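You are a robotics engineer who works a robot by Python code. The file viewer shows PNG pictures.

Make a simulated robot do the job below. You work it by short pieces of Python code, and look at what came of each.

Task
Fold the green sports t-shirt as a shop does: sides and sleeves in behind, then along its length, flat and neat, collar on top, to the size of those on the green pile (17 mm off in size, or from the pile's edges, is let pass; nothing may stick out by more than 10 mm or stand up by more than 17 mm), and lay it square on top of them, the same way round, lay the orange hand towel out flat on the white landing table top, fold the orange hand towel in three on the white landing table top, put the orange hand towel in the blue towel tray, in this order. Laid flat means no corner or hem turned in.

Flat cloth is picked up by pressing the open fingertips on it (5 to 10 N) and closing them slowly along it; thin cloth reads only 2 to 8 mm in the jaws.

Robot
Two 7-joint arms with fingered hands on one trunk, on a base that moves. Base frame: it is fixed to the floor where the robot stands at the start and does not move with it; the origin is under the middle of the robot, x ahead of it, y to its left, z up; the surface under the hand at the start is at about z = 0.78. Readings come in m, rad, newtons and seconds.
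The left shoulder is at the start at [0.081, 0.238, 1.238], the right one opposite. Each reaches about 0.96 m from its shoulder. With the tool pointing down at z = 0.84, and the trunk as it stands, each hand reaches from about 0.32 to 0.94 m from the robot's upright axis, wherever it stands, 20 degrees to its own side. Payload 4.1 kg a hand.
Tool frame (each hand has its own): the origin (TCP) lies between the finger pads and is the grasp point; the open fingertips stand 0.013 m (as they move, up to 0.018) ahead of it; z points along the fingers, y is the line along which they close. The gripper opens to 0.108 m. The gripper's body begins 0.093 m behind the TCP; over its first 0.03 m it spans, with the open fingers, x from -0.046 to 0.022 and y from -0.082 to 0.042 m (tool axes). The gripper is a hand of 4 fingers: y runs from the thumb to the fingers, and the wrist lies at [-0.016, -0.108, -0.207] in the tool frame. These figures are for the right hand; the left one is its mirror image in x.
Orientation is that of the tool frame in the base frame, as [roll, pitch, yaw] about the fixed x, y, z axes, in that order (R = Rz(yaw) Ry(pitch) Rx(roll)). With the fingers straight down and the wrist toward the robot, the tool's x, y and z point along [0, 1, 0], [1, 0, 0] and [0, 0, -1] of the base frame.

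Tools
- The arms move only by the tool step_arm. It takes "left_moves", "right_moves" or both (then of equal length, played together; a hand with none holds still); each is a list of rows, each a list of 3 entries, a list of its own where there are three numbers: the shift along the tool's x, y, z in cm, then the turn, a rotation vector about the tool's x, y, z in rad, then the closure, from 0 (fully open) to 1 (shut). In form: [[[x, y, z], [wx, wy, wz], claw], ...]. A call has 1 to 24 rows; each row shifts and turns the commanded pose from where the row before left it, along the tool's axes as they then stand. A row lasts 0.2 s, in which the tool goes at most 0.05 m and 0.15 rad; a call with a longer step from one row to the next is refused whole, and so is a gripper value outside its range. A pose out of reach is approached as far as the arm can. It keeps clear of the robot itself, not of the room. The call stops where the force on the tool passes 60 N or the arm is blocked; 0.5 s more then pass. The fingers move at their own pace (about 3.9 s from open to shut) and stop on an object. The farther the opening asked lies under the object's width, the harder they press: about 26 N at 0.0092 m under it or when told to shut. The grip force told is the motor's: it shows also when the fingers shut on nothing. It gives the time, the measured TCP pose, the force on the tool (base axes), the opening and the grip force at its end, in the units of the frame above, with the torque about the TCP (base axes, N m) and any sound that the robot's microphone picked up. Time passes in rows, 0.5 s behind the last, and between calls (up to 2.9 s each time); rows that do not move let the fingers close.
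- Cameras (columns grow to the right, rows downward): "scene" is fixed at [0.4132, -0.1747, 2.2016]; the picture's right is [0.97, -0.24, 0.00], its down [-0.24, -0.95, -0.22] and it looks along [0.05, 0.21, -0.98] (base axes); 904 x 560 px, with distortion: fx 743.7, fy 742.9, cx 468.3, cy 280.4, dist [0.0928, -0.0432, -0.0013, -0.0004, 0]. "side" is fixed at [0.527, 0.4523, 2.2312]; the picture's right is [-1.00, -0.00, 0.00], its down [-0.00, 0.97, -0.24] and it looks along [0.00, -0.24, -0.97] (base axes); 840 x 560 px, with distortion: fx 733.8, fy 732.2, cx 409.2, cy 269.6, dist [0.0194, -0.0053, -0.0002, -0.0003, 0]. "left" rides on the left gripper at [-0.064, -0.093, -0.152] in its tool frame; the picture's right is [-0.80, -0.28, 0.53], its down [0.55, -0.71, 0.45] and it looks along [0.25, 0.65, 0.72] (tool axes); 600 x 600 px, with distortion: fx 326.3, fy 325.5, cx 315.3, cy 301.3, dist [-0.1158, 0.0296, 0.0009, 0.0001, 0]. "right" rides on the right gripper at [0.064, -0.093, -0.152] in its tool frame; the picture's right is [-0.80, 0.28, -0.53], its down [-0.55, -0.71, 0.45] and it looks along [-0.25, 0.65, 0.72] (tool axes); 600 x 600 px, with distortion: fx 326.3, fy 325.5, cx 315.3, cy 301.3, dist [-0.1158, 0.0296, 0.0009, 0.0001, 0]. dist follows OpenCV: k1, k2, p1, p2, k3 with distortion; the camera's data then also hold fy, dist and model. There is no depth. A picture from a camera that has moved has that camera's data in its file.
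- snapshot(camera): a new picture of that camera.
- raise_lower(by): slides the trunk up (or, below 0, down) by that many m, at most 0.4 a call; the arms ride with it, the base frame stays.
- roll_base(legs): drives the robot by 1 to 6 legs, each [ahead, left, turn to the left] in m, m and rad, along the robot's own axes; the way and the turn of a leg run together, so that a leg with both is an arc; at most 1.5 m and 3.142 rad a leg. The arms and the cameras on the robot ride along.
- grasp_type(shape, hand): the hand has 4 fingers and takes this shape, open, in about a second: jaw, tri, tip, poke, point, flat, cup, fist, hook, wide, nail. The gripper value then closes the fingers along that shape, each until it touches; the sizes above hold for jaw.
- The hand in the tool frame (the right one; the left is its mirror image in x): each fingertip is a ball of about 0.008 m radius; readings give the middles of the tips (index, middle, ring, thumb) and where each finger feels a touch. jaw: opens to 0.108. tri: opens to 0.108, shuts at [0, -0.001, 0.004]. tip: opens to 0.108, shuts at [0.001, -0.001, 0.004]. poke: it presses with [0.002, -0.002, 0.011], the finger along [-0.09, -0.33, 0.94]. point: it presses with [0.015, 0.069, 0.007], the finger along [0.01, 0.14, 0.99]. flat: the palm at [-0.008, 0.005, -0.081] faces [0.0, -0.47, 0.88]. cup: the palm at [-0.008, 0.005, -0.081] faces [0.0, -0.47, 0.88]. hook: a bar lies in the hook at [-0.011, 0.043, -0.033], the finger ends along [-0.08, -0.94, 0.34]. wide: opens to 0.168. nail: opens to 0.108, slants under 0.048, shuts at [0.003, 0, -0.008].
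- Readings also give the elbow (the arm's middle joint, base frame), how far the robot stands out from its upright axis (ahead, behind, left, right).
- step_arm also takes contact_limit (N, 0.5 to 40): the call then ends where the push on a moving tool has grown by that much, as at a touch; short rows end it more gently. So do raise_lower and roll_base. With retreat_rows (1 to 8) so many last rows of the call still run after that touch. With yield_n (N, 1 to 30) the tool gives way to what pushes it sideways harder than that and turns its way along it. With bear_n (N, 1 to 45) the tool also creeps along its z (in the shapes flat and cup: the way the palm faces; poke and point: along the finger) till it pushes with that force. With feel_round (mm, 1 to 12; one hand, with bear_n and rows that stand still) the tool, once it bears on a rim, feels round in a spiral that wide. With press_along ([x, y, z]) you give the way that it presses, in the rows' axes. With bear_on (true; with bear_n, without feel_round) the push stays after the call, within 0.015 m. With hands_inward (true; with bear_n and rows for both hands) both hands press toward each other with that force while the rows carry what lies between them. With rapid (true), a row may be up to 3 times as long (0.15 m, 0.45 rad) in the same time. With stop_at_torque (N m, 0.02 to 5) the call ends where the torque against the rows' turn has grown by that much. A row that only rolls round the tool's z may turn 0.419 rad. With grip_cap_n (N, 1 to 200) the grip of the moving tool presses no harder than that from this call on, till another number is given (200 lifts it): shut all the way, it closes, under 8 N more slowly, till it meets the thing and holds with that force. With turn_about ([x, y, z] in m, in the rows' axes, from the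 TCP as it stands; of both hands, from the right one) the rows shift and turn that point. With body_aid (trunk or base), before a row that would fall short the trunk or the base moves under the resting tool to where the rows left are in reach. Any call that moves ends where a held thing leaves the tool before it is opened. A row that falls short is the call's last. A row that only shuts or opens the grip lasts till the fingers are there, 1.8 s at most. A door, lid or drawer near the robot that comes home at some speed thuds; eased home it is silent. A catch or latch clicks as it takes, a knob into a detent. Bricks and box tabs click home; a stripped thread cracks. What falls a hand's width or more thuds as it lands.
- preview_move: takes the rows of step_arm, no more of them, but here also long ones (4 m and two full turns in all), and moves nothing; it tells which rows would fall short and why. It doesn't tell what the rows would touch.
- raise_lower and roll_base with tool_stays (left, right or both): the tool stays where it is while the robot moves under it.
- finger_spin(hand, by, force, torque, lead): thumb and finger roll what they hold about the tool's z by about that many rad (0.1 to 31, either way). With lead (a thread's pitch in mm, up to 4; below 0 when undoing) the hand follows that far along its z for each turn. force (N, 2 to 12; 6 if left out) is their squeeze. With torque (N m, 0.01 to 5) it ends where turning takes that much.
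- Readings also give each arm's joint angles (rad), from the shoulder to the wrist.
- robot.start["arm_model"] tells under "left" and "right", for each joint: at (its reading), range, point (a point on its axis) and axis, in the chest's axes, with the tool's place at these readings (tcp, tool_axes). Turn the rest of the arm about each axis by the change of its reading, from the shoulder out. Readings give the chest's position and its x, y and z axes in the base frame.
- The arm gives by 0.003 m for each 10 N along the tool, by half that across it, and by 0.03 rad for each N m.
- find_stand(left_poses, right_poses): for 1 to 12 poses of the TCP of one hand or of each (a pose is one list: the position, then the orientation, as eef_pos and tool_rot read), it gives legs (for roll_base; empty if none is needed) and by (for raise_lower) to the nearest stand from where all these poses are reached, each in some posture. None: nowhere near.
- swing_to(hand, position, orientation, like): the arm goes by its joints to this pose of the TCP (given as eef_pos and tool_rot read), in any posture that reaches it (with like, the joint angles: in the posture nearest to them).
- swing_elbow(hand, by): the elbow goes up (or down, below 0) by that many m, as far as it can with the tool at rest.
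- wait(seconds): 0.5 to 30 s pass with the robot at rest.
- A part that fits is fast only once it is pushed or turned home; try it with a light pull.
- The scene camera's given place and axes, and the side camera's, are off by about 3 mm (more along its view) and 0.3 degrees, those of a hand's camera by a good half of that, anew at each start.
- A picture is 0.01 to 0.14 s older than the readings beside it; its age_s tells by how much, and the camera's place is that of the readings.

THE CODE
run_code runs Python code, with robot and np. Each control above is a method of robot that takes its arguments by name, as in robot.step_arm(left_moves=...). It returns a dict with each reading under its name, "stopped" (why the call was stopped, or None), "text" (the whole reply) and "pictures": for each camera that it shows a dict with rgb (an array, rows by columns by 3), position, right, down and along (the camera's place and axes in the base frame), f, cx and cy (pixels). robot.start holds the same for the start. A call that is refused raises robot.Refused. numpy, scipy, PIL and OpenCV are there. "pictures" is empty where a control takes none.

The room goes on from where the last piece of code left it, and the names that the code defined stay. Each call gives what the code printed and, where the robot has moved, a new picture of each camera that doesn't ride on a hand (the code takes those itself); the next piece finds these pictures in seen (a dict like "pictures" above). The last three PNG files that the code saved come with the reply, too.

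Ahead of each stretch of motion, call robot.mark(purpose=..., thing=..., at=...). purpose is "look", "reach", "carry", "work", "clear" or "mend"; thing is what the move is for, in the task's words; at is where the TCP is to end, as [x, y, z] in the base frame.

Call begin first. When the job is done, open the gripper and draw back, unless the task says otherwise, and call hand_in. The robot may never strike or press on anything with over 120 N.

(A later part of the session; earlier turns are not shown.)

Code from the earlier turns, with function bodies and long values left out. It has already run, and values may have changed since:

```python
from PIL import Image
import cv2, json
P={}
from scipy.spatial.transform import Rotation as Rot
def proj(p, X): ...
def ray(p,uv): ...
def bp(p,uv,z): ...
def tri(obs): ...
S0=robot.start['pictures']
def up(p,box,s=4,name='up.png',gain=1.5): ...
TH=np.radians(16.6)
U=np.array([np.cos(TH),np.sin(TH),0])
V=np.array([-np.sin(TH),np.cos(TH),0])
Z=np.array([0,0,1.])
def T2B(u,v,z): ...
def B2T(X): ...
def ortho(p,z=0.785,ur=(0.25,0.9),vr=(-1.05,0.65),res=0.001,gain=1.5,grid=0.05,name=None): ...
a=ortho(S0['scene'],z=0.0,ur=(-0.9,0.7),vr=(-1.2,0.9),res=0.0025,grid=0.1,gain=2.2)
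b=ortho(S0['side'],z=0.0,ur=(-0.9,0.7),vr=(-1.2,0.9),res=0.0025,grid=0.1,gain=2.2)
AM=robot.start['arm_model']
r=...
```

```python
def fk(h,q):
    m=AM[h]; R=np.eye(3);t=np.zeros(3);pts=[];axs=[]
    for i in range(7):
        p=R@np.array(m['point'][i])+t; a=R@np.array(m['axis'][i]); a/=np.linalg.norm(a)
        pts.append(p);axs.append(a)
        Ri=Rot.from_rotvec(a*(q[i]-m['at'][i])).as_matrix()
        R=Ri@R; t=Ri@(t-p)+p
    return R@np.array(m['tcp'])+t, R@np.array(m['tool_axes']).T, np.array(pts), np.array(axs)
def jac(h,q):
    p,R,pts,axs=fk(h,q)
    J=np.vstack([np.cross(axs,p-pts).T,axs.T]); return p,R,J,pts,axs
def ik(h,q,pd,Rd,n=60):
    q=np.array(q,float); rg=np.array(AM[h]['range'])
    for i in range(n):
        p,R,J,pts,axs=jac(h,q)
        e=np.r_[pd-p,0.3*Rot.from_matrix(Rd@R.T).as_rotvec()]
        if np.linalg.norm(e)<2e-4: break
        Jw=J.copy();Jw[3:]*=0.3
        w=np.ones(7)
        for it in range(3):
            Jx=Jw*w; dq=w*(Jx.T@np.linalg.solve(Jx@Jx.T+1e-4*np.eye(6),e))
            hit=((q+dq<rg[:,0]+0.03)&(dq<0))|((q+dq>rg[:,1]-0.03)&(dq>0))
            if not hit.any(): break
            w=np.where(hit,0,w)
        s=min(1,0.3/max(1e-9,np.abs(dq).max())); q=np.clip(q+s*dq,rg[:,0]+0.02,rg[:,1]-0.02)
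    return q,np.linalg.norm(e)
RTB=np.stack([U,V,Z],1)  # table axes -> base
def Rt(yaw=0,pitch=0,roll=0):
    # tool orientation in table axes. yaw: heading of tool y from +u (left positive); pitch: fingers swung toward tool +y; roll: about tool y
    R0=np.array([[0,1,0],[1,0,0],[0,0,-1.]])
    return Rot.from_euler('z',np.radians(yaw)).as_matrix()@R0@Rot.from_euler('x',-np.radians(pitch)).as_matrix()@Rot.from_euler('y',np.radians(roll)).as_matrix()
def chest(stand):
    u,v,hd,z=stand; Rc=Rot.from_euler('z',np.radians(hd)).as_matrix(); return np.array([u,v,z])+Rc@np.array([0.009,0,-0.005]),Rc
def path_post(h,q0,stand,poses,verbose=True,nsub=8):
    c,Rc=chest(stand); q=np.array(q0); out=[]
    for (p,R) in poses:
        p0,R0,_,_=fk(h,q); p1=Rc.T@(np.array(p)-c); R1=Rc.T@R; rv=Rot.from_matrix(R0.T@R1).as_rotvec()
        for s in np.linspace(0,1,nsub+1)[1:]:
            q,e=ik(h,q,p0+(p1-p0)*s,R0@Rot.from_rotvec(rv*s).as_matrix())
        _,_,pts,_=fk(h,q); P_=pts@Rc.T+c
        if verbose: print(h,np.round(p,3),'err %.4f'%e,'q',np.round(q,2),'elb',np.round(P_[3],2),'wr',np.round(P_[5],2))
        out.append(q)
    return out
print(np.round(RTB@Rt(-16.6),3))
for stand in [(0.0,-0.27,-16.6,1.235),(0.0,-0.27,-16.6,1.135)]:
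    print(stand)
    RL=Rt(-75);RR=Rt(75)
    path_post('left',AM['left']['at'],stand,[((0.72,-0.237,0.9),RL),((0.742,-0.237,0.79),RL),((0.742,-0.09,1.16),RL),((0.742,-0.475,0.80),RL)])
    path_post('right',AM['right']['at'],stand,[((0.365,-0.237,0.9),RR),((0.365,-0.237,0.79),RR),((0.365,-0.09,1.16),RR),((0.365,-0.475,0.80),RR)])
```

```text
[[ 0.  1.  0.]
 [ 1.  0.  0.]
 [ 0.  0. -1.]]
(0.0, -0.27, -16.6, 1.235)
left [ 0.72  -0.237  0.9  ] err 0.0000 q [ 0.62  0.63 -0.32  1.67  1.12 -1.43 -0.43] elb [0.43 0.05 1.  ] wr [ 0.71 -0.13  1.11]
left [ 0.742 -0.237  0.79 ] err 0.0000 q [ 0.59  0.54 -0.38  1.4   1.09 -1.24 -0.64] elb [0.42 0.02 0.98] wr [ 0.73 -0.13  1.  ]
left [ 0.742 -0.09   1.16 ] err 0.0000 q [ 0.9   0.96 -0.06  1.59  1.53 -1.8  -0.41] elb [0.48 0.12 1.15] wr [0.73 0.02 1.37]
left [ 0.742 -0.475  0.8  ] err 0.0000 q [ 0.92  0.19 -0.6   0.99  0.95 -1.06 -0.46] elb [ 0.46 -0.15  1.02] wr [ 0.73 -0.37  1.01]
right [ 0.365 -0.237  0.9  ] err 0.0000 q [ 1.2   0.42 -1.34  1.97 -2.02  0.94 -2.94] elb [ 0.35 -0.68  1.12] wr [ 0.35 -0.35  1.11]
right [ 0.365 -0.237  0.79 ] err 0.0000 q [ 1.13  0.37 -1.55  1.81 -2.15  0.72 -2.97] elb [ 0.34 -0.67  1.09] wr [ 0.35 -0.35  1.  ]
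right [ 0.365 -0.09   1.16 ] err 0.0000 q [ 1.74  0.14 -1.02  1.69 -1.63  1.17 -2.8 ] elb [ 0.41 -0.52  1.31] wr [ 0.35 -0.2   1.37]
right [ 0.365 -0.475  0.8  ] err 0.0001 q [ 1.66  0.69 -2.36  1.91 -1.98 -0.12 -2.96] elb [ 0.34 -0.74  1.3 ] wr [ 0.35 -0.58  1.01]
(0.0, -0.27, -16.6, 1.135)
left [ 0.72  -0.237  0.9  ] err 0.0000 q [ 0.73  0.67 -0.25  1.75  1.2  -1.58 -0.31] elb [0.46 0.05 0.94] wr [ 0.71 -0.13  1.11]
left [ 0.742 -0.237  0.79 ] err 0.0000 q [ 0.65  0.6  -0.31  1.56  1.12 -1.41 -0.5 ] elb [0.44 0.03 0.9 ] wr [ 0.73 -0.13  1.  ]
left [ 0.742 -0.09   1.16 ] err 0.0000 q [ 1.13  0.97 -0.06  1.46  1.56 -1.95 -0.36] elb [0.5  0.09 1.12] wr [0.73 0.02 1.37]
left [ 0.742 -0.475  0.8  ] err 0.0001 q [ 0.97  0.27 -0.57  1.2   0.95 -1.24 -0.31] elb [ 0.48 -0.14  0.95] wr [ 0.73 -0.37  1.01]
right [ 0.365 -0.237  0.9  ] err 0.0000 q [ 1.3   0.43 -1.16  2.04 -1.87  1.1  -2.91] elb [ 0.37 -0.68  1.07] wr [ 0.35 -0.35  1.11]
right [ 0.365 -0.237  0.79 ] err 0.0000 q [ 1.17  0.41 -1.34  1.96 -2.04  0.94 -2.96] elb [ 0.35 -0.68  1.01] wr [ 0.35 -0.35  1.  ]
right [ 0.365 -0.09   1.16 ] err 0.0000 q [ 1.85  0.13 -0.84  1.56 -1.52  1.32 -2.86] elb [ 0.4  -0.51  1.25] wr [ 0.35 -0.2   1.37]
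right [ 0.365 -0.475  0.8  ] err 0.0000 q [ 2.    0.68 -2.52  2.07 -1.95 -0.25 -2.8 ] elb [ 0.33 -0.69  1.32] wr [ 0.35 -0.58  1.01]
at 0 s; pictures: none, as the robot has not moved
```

```python
ST=dict(robot.start)
def upd(r,show=True):
    for k,v in r.items():
        if k not in('pictures',): ST[k]=v
    if show: rep(r)
    return r
def pose(h):
    p=B2T(np.array(ST[h+'_eef_pos'])); R=RTB.T@Rot.from_euler('xyz',ST[h+'_tool_rot']).as_matrix(); return p,R
def rep(r=None):
    if r is not None and r.get('stopped'): print('STOPPED:',r['stopped'])
    for h in('left','right'):
        p,R=pose(h); y=R[:,1]
        print(h,'p',np.round(p,4),'yaw %.1f'%np.degrees(np.arctan2(y[1],y[0])),'z',np.round(R[:,2],2),'F',np.round(B2T(np.array(ST[h+'_wrist_force'])),1),'w',ST[h+'_gripper_width'],'gf',ST[h+'_grip_force'],'elb',np.round(B2T(np.array(ST[h+'_elbow'])),2),'q',np.round(ST[h+'_joint angles'],2))
    x,y,hd=ST['robot x, y, heading']; print('t',ST['time'],'base',np.round(B2T(np.array([x,y,0]))[:2],3),'hd %.1f'%np.degrees(hd-TH),'chest z',ST['chest position'][2],'out',ST['stands out'])
    if r is not None:
        ex={k:v for k,v in r.items() if k not in robot.start and k!='pictures'}
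        if ex: print(ex)
def cur_stand():
    x,y,hd=ST['robot x, y, heading']; b=B2T(np.array([x,y,0])); return (b[0],b[1],np.degrees(hd-TH),ST['chest position'][2])
def mark(purpose,thing,p): robot.mark(purpose=purpose,thing=thing,at=[float(x) for x in np.round(RTB@np.array(p,float),4)])
def snap(c,name=None,gain=1.5):
    p=robot.snapshot(camera=c)['pictures'][c]
    if name: Image.fromarray(np.clip(p['rgb']*float(gain),0,255).astype(np.uint8)).save(name)
    return p
HP=[P['left'],P['right']]
mark('reach','green sports t-shirt',(0.50,-0.505,1.075))
r=upd(robot.roll_base(legs=[[0.25*np.sin(TH),-0.25*np.cos(TH),0.0]]))
print(r['text'])
pl1=snap('left','a.png');pr1=snap('right','b.png')
```

```text
left p [ 0.6415 -0.0356  1.127 ] yaw -16.9 z [-0.  0. -1.] F [-0.7 -0.4 -1.2] w 0.1074 gf 0.0 elb [0.41 0.17 1.06] q [ 0.53  0.91  0.11  2.3   0.97 -1.99  0.66]
right p [ 0.5014 -0.5087  1.0752] yaw -17.0 z [-0. -0. -1.] F [ 0.3  0.  -0.9] w 0.1078 gf 0.0 elb [ 0.26 -0.8   1.25] q [ 1.31  0.92 -0.93  2.08 -2.12  1.66 -1.83]
t 2.3 base [-0.001 -0.251] hd -17.0 chest z 1.235 out [0.64, 0.29, 0.61, 0.52]
time: 2.3
left_eef_pos: [0.6249, 0.1491, 1.127]
left_tool_rot: [-3.138, 0.0, 1.566]
left_wrist_force: [-0.6, -0.6, -1.2]
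left_ft_torque: [-0.12, -0.07, -0.07]
left_gripper_width: 0.1074
left_grip_force: 0.0
left_shape: jaw
left_fingertips: [[-0.009, 0.0611, 0.0033], [0.0102, 0.0605, 0.0044], [0.0277, 0.062, -0.0004], [0.0069, -0.0604, 0.0024]]
left_joint angles: [0.534, 0.908, 0.113, 2.3, 0.969, -1.986, 0.66]
left_elbow: [0.343, 0.284, 1.062]
right_eef_pos: [0.6258, -0.3443, 1.0752]
right_tool_rot: [-3.14, 0.002, 1.564]
right_wrist_force: [0.3, 0.1, -0.9]
right_ft_torque: [-0.15, 0.06, -0.02]
right_gripper_width: 0.1078
right_grip_force: 0.0
right_shape: jaw
right_fingertips: [[0.0089, 0.0603, 0.0033], [-0.0099, 0.0618, 0.0048], [-0.0277, 0.0621, -0.0003], [-0.0074, -0.061, 0.0022]]
right_joint angles: [1.306, 0.92, -0.934, 2.079, -2.122, 1.662, -1.827]
right_elbow: [0.481, -0.688, 1.246]
trunk travel left (down, up): [-0.742, 0.198]
robot x, y, heading: [0.0712, -0.2408, -0.007]
stands out: [0.64, 0.29, 0.61, 0.52]
chest position: [0.0782, -0.239, 1.235]
chest axes: [[1.0, -0.0058, -0.0042], [0.0058, 1.0, 0.0001], [0.0042, -0.0002, 1.0]]
at 2 s; pictures: scene, side, a.png, b.png
```

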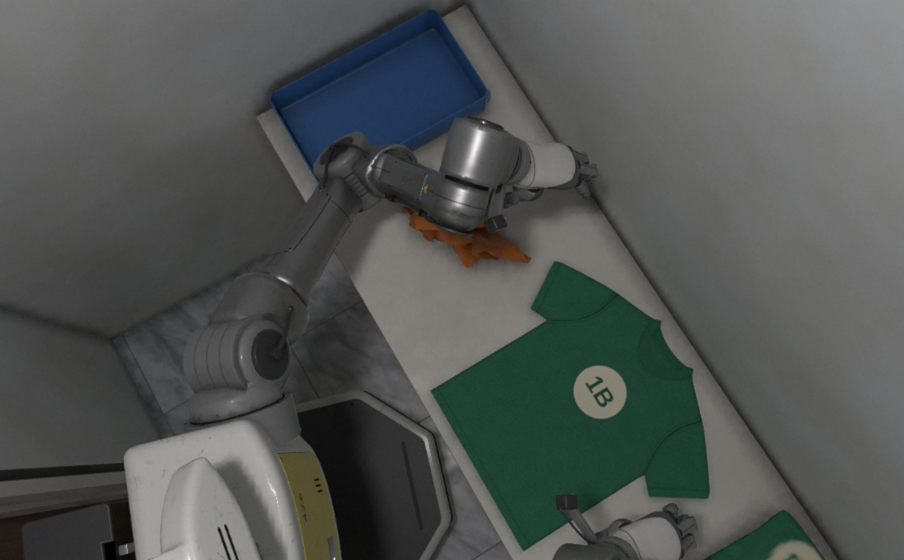

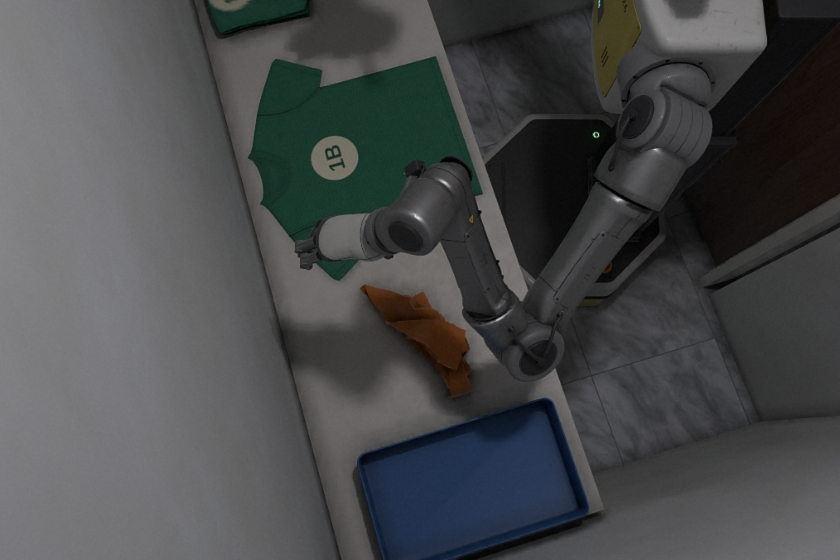

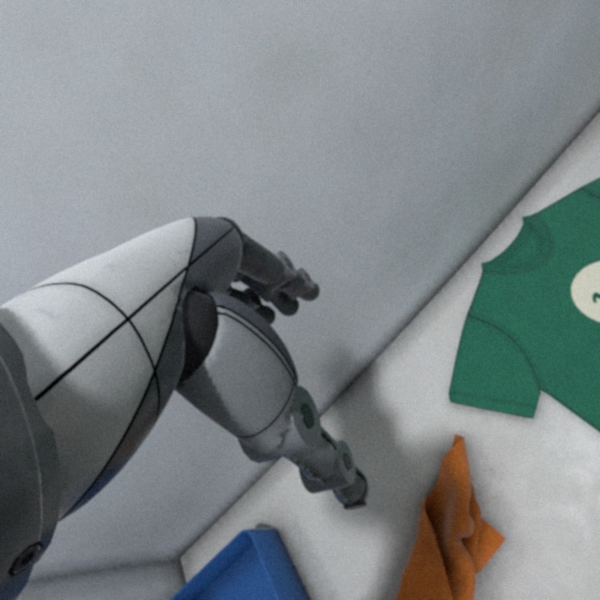

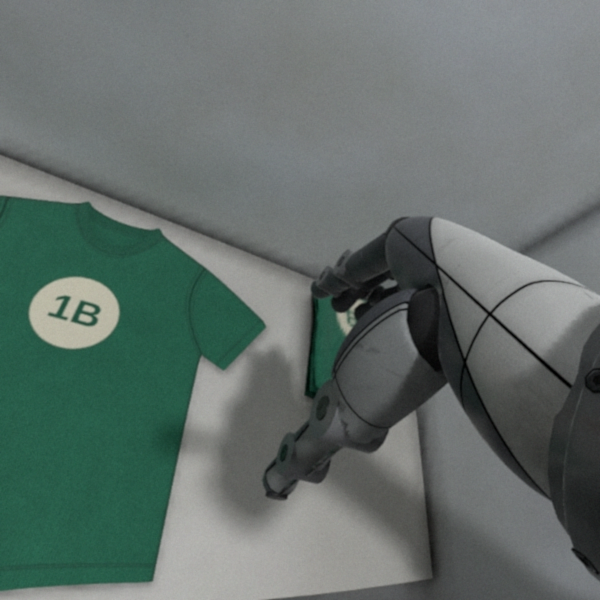

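```python
S1=dict(seen)
from scipy import ndimage as ndi
from scipy.optimize import least_squares
from scipy.spatial import cKDTree
def gmap(rgb):
    f=rgb.astype(np.float32); f=cv2.GaussianBlur(f,(0,0),0.6)
    return (f[...,1]-f[...,0])/(f[...,1]+f[...,0]+5)
def gcont(p,thr=0.13,minlen=80,s=4):
    g=cv2.resize(gmap(p['rgb']),None,fx=s,fy=s,interpolation=cv2.INTER_LINEAR)
    cs,_=cv2.findContours((g>thr).astype(np.uint8),cv2.RETR_LIST,cv2.CHAIN_APPROX_NONE)
    return [(c[:,0,:]+0.5)/s-0.5 for c in cs if len(c)>minlen*s]
def plot_conts(items,z,ur=(0.3,0.85),vr=(-0.95,0.0),res=0.0007,name='a.png'):
    im=np.full((int((ur[1]-ur[0])/res),int((vr[1]-vr[0])/res),3),255,np.uint8)
    for u in np.arange(np.ceil(ur[0]/.05)*.05,ur[1],.05):
        r=int((ur[1]-u)/res);cv2.line(im,(0,r),(im.shape[1],r),(220,220,220),1);cv2.putText(im,f'{u:.2f}',(2,r-2),0,0.4,(0,0,0),1)
    for v in np.arange(np.ceil(vr[0]/.05)*.05,vr[1],.05):
        c=int((vr[1]-v)/res);cv2.line(im,(c,0),(c,im.shape[0]),(220,220,220),1);cv2.putText(im,f'{v:.2f}',(c+1,12),0,0.4,(0,0,0),1)
    for p,col in items:
        for c in gcont(p):
            X=B2T(bp(p,c,z)); pts=np.stack([(vr[1]-X[:,1])/res,(ur[1]-X[:,0])/res],1).astype(np.int32)
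            cv2.polylines(im,[pts],True,col,1)
    Image.fromarray(im).save(name)
its=[(S1['scene'],(255,0,0)),(S1['side'],(0,0,255)),(P['right'],(0,160,0)),(pr1,(0,0,0)),(pl1,(255,0,255)),(P['left'],(255,160,0))]
plot_conts(its,0.785)
plot_conts(its,0.792,name='b.png')
```

```text
at 2 s; pictures: a.png, b.png
```

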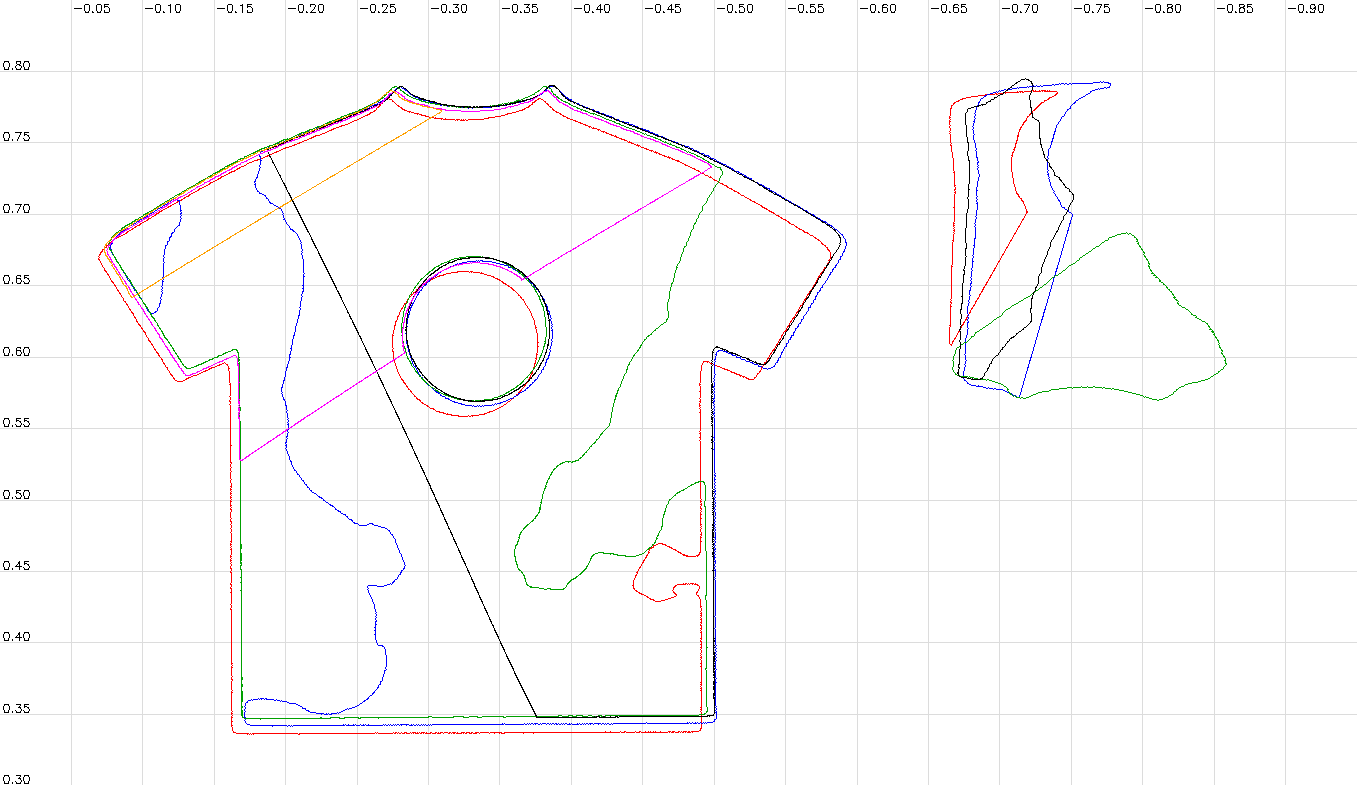

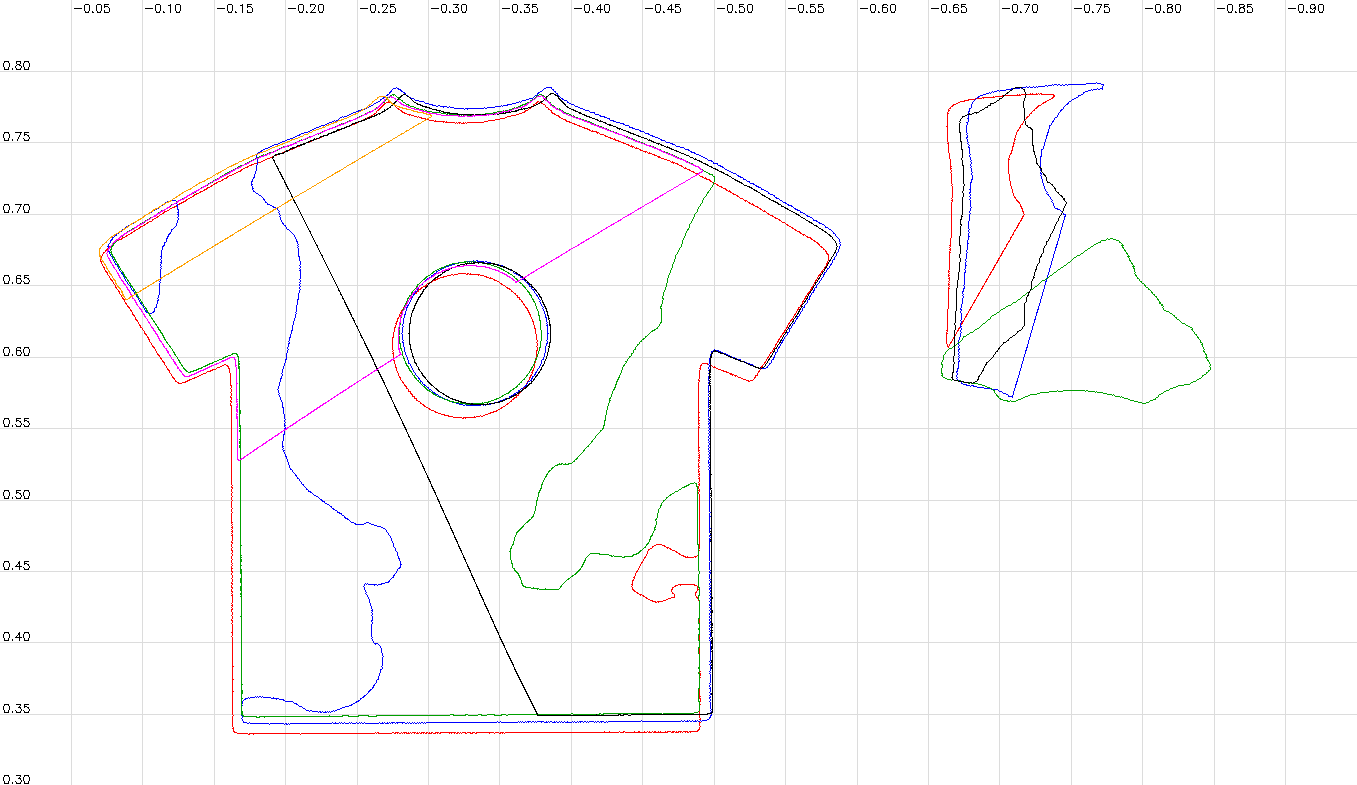

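```python
def ik_elbow(h,q0,stand,p,R,elb):
    c,Rc=chest(stand); rg=np.array(AM[h]['range'])
    def f(q):
        pp,RR,pts,_=fk(h,q)
        return np.r_[Rc@pp+c-np.array(p),0.3*Rot.from_matrix(R@(Rc@RR).T).as_rotvec(),0.01*(Rc@pts[3]+c-np.array(elb))]
    s=least_squares(f,np.clip(q0,rg[:,0]+0.06,rg[:,1]-0.06),bounds=(rg[:,0]+0.05,rg[:,1]-0.05))
    return s.x,np.linalg.norm(s.fun[:6])
stand=cur_stand(); c,Rc=chest(stand)
q0=np.array(ST['right_joint angles'])
qa,e=ik_elbow('right',[1.2,0.42,-1.34,1.97,1.1,-0.94,0.2],stand,(0.368,-0.26,0.93),Rt(80),(0.33,-0.66,1.05))
print(np.round(qa,2),e)
for s in np.linspace(0,1,11):
    pp,RR,pts,_=fk('right',q0+(qa-q0)*s); print(np.round(Rc@pp+c,2),'z',np.round((Rc@RR)[:,2],2),'elb',np.round(Rc@pts[3]+c,2),'wr',np.round(Rc@pts[5]+c,2))
path_post('right',qa,stand,[((0.368,-0.237,0.79),Rt(80)),((0.365,-0.09,1.16),Rt(80)),((0.365,-0.475,0.80),Rt(80))]);
def fake_cam(h,p,R):
    src=P[h]; p0=np.array(robot.start[h+'_eef_pos']); R0=Rot.from_euler('xyz',robot.start[h+'_tool_rot']).as_matrix()
    Rb=RTB@R; M=Rb@R0.T; d=dict(src)
    d['position']=RTB@np.array(p)+M@(src['position']-p0)
    for k in('right','down','along'): d[k]=M@src[k]
    return d
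im=P['left']['rgb'].copy()
pile=T2B(np.array([0.58,0.58,0.785,0.785]),np.array([-0.67,-0.86,-0.86,-0.67]),np.full(4,0.81))
for (p,yaw),col in zip([((0.68,-0.14,1.02),-50),((0.70,-0.2,0.97),-70),((0.72,-0.24,0.92),-82),((0.742,-0.24,0.83),-82)],[(255,0,0),(0,255,0),(0,128,255),(255,255,0)]):
    uv=proj(fake_cam('left',p,Rt(yaw)),pile); cv2.polylines(im,[uv.astype(np.int32)],True,col,1)
Image.fromarray(im).save('a.png')
```

```text
[ 0.97  0.48 -1.24  2.36  0.97 -1.21  0.25] 6.663523383755081e-06
[ 0.5  -0.51  1.07] z [ 0. -0. -1.] elb [ 0.27 -0.8   1.24] wr [ 0.39 -0.49  1.28]
[ 0.43 -0.39  1.07] z [-0.21  0.43 -0.88] elb [ 0.27 -0.79  1.22] wr [ 0.37 -0.48  1.27]
[ 0.37 -0.3   1.11] z [-0.42  0.75 -0.51] elb [ 0.28 -0.78  1.2 ] wr [ 0.36 -0.47  1.27]
[ 0.33 -0.24  1.19] z [-0.44  0.9  -0.01] elb [ 0.29 -0.78  1.19] wr [ 0.36 -0.46  1.27]
[ 0.34 -0.22  1.26] z [-0.22  0.87  0.44] elb [ 0.29 -0.77  1.17] wr [ 0.36 -0.45  1.27]
[ 0.39 -0.22  1.31] z [0.21 0.75 0.63] elb [ 0.29 -0.76  1.15] wr [ 0.36 -0.45  1.26]
[ 0.46 -0.23  1.29] z [0.64 0.61 0.47] elb [ 0.3  -0.74  1.13] wr [ 0.37 -0.44  1.24]
[ 0.51 -0.23  1.22] z [0.87 0.49 0.05] elb [ 0.3  -0.73  1.11] wr [ 0.38 -0.42  1.22]
[ 0.51 -0.23  1.12] z [ 0.8   0.37 -0.47] elb [ 0.3  -0.72  1.09] wr [ 0.38 -0.41  1.2 ]
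[ 0.46 -0.24  1.01] z [ 0.46  0.22 -0.86] elb [ 0.3  -0.71  1.07] wr [ 0.38 -0.39  1.17]
[ 0.37 -0.26  0.93] z [-0. -0. -1.] elb [ 0.3  -0.69  1.05] wr [ 0.37 -0.37  1.14]
right [ 0.368 -0.237  0.79 ] err 0.0000 q [ 0.77  0.4  -1.42  2.11  0.74 -1.04  0.1 ] elb [ 0.25 -0.67  0.98] wr [ 0.37 -0.35  1.  ]
right [ 0.365 -0.09   1.16 ] err 0.0000 q [ 1.46  0.01 -0.86  2.1   1.27 -1.51  0.55] elb [ 0.4  -0.49  1.19] wr [ 0.36 -0.2   1.37]
right [ 0.365 -0.475  0.8  ] err 0.0001 q [ 0.55  0.91 -1.04  2.25  1.19 -1.01 -0.46] elb [ 0.11 -0.82  1.03] wr [ 0.36 -0.58  1.01]
at 2 s; pictures: a.png
```

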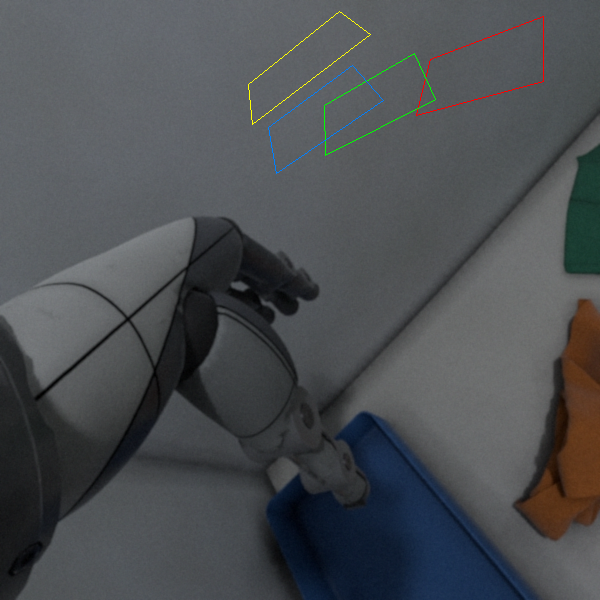

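```python
def eul(R): return [float(x) for x in Rot.from_matrix(RTB@R).as_euler('xyz')]
pt=(0.368,-0.26,0.93)
mark('reach','green sports t-shirt',pt)
try:
    r=upd(robot.swing_to(hand='right',position=[float(x) for x in RTB@np.array(pt)],orientation=eul(Rt(80)),like=[float(x) for x in qa]))
except robot.Refused as e: print('refused',e)
pr2=snap('right','b.png')
```

```text
left p [ 0.6413 -0.0338  1.1267] yaw -16.9 z [-0. -0. -1.] F [-1.2 -0.2 -1.2] w 0.1074 gf 0.1 elb [0.41 0.17 1.06] q [ 0.54  0.91  0.11  2.3   0.97 -1.99  0.66]
right p [ 0.3683 -0.2602  0.9296] yaw 80.0 z [-0. -0. -1.] F [ 0.9  0.  -1. ] w 0.1078 gf 0.0 elb [ 0.29 -0.69  1.06] q [ 0.96  0.5  -1.24  2.37  0.96 -1.21  0.25]
t 7.0 base [-0.001 -0.251] hd -17.0 chest z 1.235 out [0.63, 0.29, 0.61, 0.41]
at 7 s; pictures: scene, side, b.png
```

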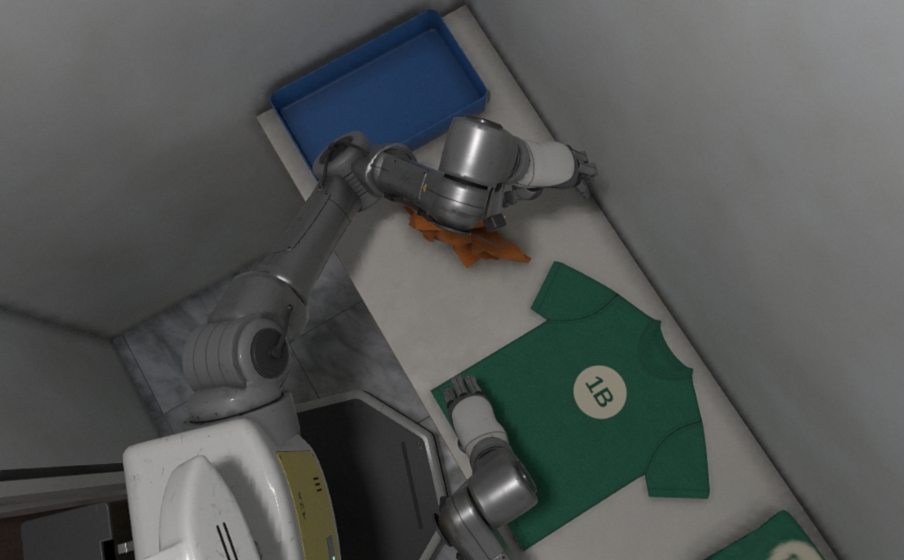

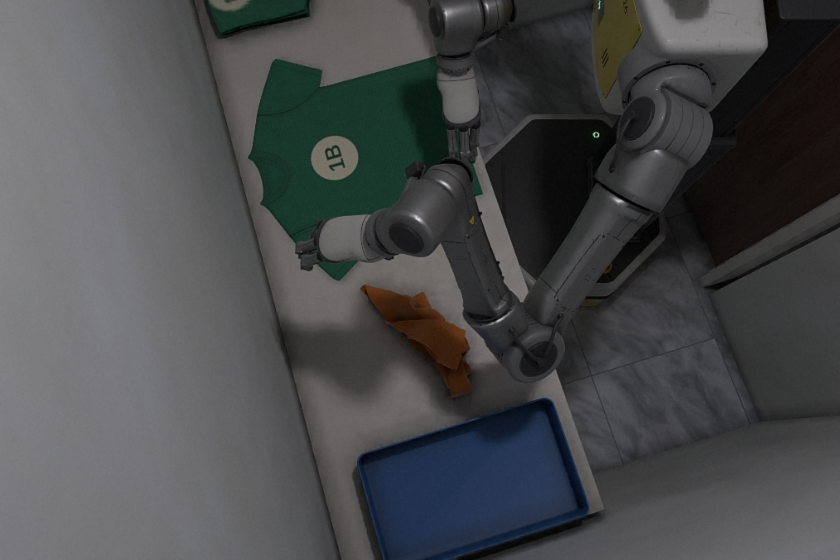

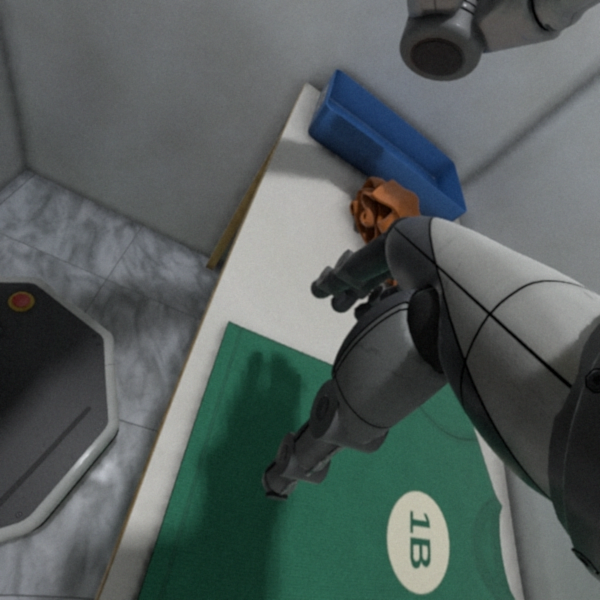

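```python
from scipy.spatial.transform import Slerp
CL={'left':0.0,'right':0.0}
def rows_from(h,seq,start=None):
    p,R=pose(h) if start is None else start; rows=[]
    for (p1,R1,c) in seq:
        p1=np.array(p1,float)
        d=R.T@(p1-p)*100; w=Rot.from_matrix(R.T@R1).as_rotvec()
        rows.append([[float(x) for x in d],[float(x) for x in w],float(np.clip(c,0,1))]); p,R=p1,R1
    return rows
def ease(n,k=0.5):
    s=np.linspace(0,1,n+1)[1:]; return (1-k)*s+k*(0.5-0.5*np.cos(np.pi*s))
def seg(a,b,n,c,k=0.5):
    (p0,R0),(p1,R1)=a,b; rv=Rot.from_matrix(R0.T@R1).as_rotvec(); p0=np.array(p0,float);p1=np.array(p1,float)
    return [(p0+(p1-p0)*s,R0@Rot.from_rotvec(rv*s).as_matrix(),c) for s in ease(n,k)]
def go(L=None,R=None,check=True,show=True,**kw):
    a={}
    if L is not None: a['left_moves']=rows_from('left',L)
    if R is not None: a['right_moves']=rows_from('right',R)
    if check:
        t=robot.preview_move(**a)['text']
        if not t.startswith('every row is in reach'): print('PREVIEW:',t); raise RuntimeError('not in reach')
    r=upd(robot.step_arm(**a,**kw),show)
    if L is not None: CL['left']=L[-1][2]
    if R is not None: CL['right']=R[-1][2]
    return r
pt=(0.705,-0.20,0.98)
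mark('reach','green sports t-shirt',pt)
r=go(L=seg(pose('left'),(pt,Rt(-70)),10,0.52),R=seg(pose('right'),((0.368,-0.245,0.86),Rt(82)),10,0.52))
print(ST['left_fingertips'],ST['right_fingertips'])
pl2=snap('left','a.png');pr3=snap('right','b.png')
ortho(pl2,z=0.81,ur=(0.5,0.85),vr=(-0.98,-0.55),res=0.0005,name='c.png',gain=2);
```

```text
left p [ 0.7055 -0.201   0.9799] yaw -69.9 z [-0.  0. -1.] F [-1.9 -0.6  1. ] w 0.05 gf 0.0 elb [0.44 0.12 1.05] q [ 0.66  0.8  -0.35  1.86  1.22 -1.43 -0.17]
right p [ 0.3685 -0.2447  0.8608] yaw 82.0 z [ 0. -0. -1.] F [ 1.2 -1.4  0. ] w 0.0518 gf 0.2 elb [ 0.27 -0.68  1.02] q [ 0.87  0.44 -1.35  2.25  0.85 -1.13  0.14]
t 9.5 base [-0.001 -0.251] hd -17.0 chest z 1.2355 out [0.73, 0.29, 0.56, 0.4]
{"left joints allow a turn about the tool's z of": [2.967, -1.571], "right joints allow a turn about the tool's z of": [1.571, -3.84]}
[[-0.0088, 0.033, 0.0048], [0.0099, 0.0327, 0.0056], [0.027, 0.0344, 0.0003], [0.0032, -0.0341, 0.0031]] [[0.0072, 0.0333, 0.0035], [-0.0097, 0.0341, 0.0044], [-0.0268, 0.0341, 0.0006], [-0.0028, -0.034, 0.0036]]
at 9 s; pictures: scene, side, a.png, b.png, c.png
```

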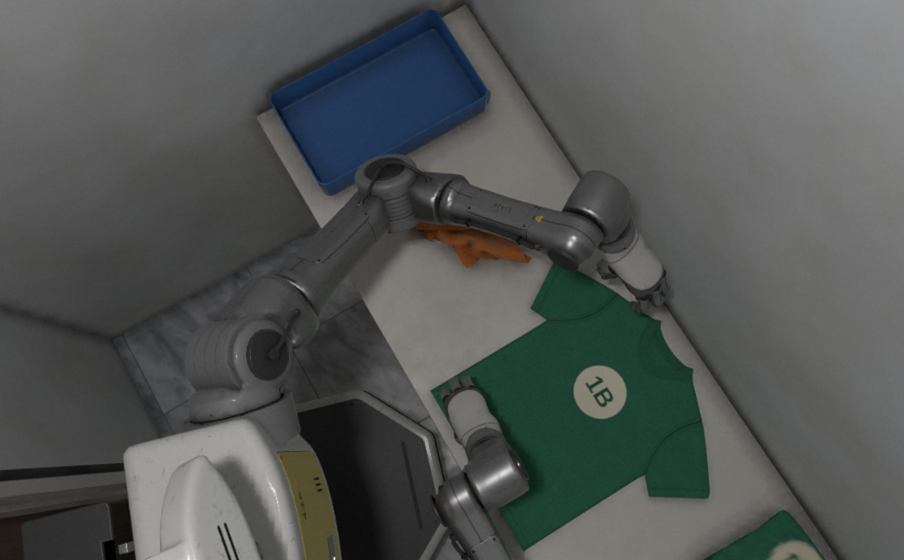

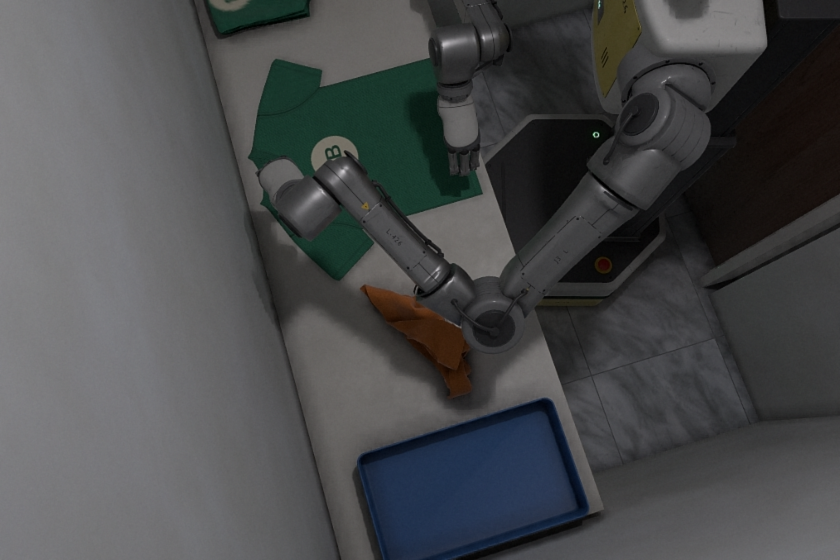

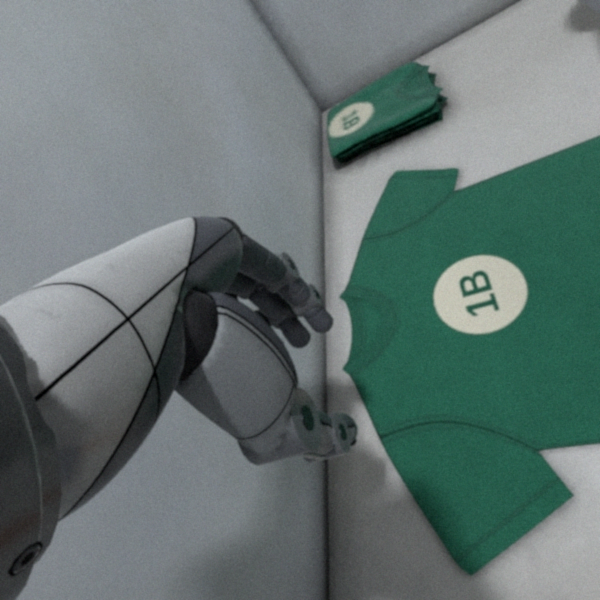

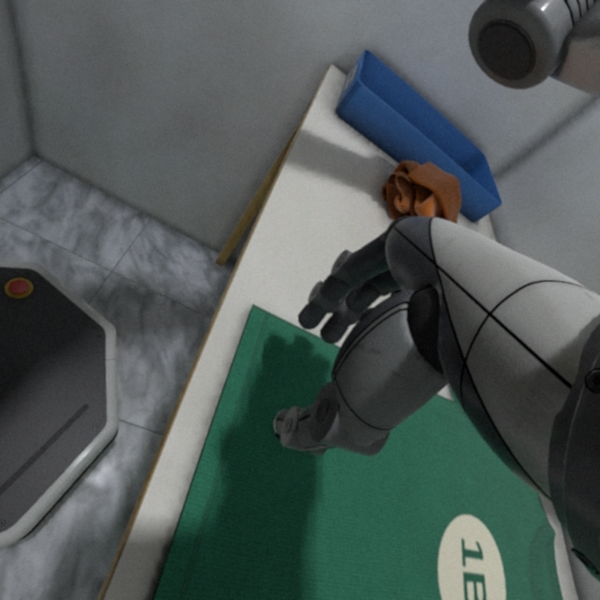

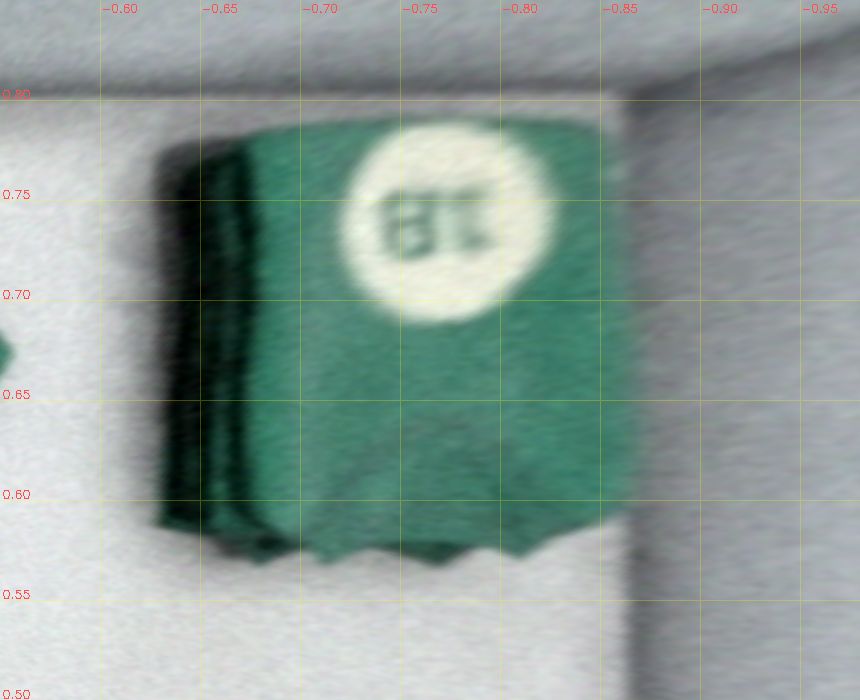

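```python
def corr(p,x):
    # x: rotvec(3) and shift(3) in the camera's own axes
    A=np.stack([p['right'],p['down'],p['along']],1); d=dict(p)
    A2=A@Rot.from_rotvec(x[:3]).as_matrix()
    d['right'],d['down'],d['along']=A2.T; d['position']=p['position']+A@x[3:6]; return d
def gcont2(p):
    # edge at half of the linear G-R difference
    f=cv2.GaussianBlur(p['rgb'].astype(np.float32),(0,0),0.6); g=f[...,1]-f[...,0]
    m=gmap(p['rgb'])>0.2; lvl=np.median(g[m]); s=4
    g=cv2.resize(g,None,fx=s,fy=s,interpolation=cv2.INTER_LINEAR)
    cs,_=cv2.findContours((g>lvl*0.5).astype(np.uint8),cv2.RETR_LIST,cv2.CHAIN_APPROX_NONE)
    return [(c[:,0,:]+0.5)/s-0.5 for c in cs if len(c)>80*s]
views=[('side',S1['side']),('side',S0['side']),('right',P['right']),('right',pr1),('right',pr2),('right',pr3),('left',pl1),('left',pl2),('left',P['left'])]
refc=gcont2(S1['scene']); refc=[ndi.gaussian_filter1d(c,4,axis=0,mode='wrap') for c in refc]
refp=np.vstack(refc); reft=np.vstack([np.roll(c,-3,0) for c in refc])
vc=[np.vstack(gcont2(p))[::12] for n,p in views]
idx={'scene':0,'side':6,'left':12,'right':18}
x=np.zeros(25); x[24]=0.783
sig=np.r_[[0.004]*3,[.003,.003,.005],[0.004]*3,[.003,.003,.005],[0.002]*3,[.0015]*3,[0.002]*3,[.0015]*3]
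def model(x):
    sc=corr(S1['scene'],x[:6]); A=bp(sc,refp,x[24])[:,:2]; B=bp(sc,reft,x[24])[:,:2]; t=B-A; t/=np.linalg.norm(t,axis=1,keepdims=True)+1e-12
    return A,np.stack([-t[:,1],t[:,0]],1),[bp(corr(p,x[idx[n]:idx[n]+6]),c,x[24])[:,:2] for (n,p),c in zip(views,vc)]
for th in [0.014,0.008,0.004,0.003,0.0025]:
    A,N,Xs=model(x); tr=cKDTree(A); ms=[]
    for X in Xs:
        d,j=tr.query(X); ok=(d<th)&((X@V[:2])>-0.62); ms.append((ok,j[ok]))
    def f(x):
        A,N,Xs=model(x)
        return np.r_[np.concatenate([((X[ok]-A[j])*N[j]).sum(1)/0.004 for X,(ok,j) in zip(Xs,ms)]),x[:24]/sig]
    s=least_squares(f,x,x_scale=0.002); x=s.x
    print(th,[int(m[0].sum()) for m in ms],'rms mm',np.sqrt(np.mean(s.fun[:-24]**2))*4,'z',x[24])
CAL={n:x[i:i+6].copy() for n,i in idx.items()}; print({k:np.round(v*1000,1) for k,v in CAL.items()})
ZS=x[24]
def C(n,p): return corr(p,CAL[n])
cols=[(0,0,255),(0,160,0),(0,0,0),(255,0,255),(255,160,0),(0,200,200),(120,120,0),(120,0,120),(100,100,255)]
plot_conts([(C('scene',S1['scene']),(255,0,0))]+[(C(n,p),c) for (n,p),c in zip(views,cols)],ZS)
ims=[ortho(C(n,p),z=0.812,ur=(0.53,0.84),vr=(-0.93,-0.62),res=0.0007,gain=2) for n,p in [('scene',S1['scene']),('side',S1['side']),('left',pl2),('right',P['right']),('right',pr1)]]
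ims.append(ims[0]*0)
Image.fromarray(np.vstack([np.hstack(ims[:3]),np.hstack(ims[3:])])).save('b.png')
```

```text
0.014 [387, 310, 408, 320, 315, 279, 281, 379, 221] rms mm 3.6700610379043463 z 0.7846029949765118
0.008 [348, 302, 401, 317, 305, 268, 254, 376, 204] rms mm 2.1336022460113284 z 0.7832400121322757
0.004 [297, 276, 396, 311, 280, 247, 224, 363, 148] rms mm 1.1908733641137688 z 0.7819033329922881
0.003 [288, 272, 391, 310, 275, 241, 213, 357, 119] rms mm 0.9635014237427816 z 0.781427997088102
0.0025 [280, 273, 386, 309, 273, 240, 209, 347, 104] rms mm 0.8569007025120026 z 0.781231033298773
{'scene': array([ 2. ,  1.2, -3.2,  7.4,  5.1, -8.4]), 'side': array([-0.2,  0.1, -1.8, -0.6,  1.7,  3.1]), 'left': array([ 4.8,  2.7, -1. , -1.1,  1.3,  3.1]), 'right': array([-2.6,  1.9, -2.8,  0.2,  0.1, -3. ])}
at 9 s; pictures: a.png, b.png
```

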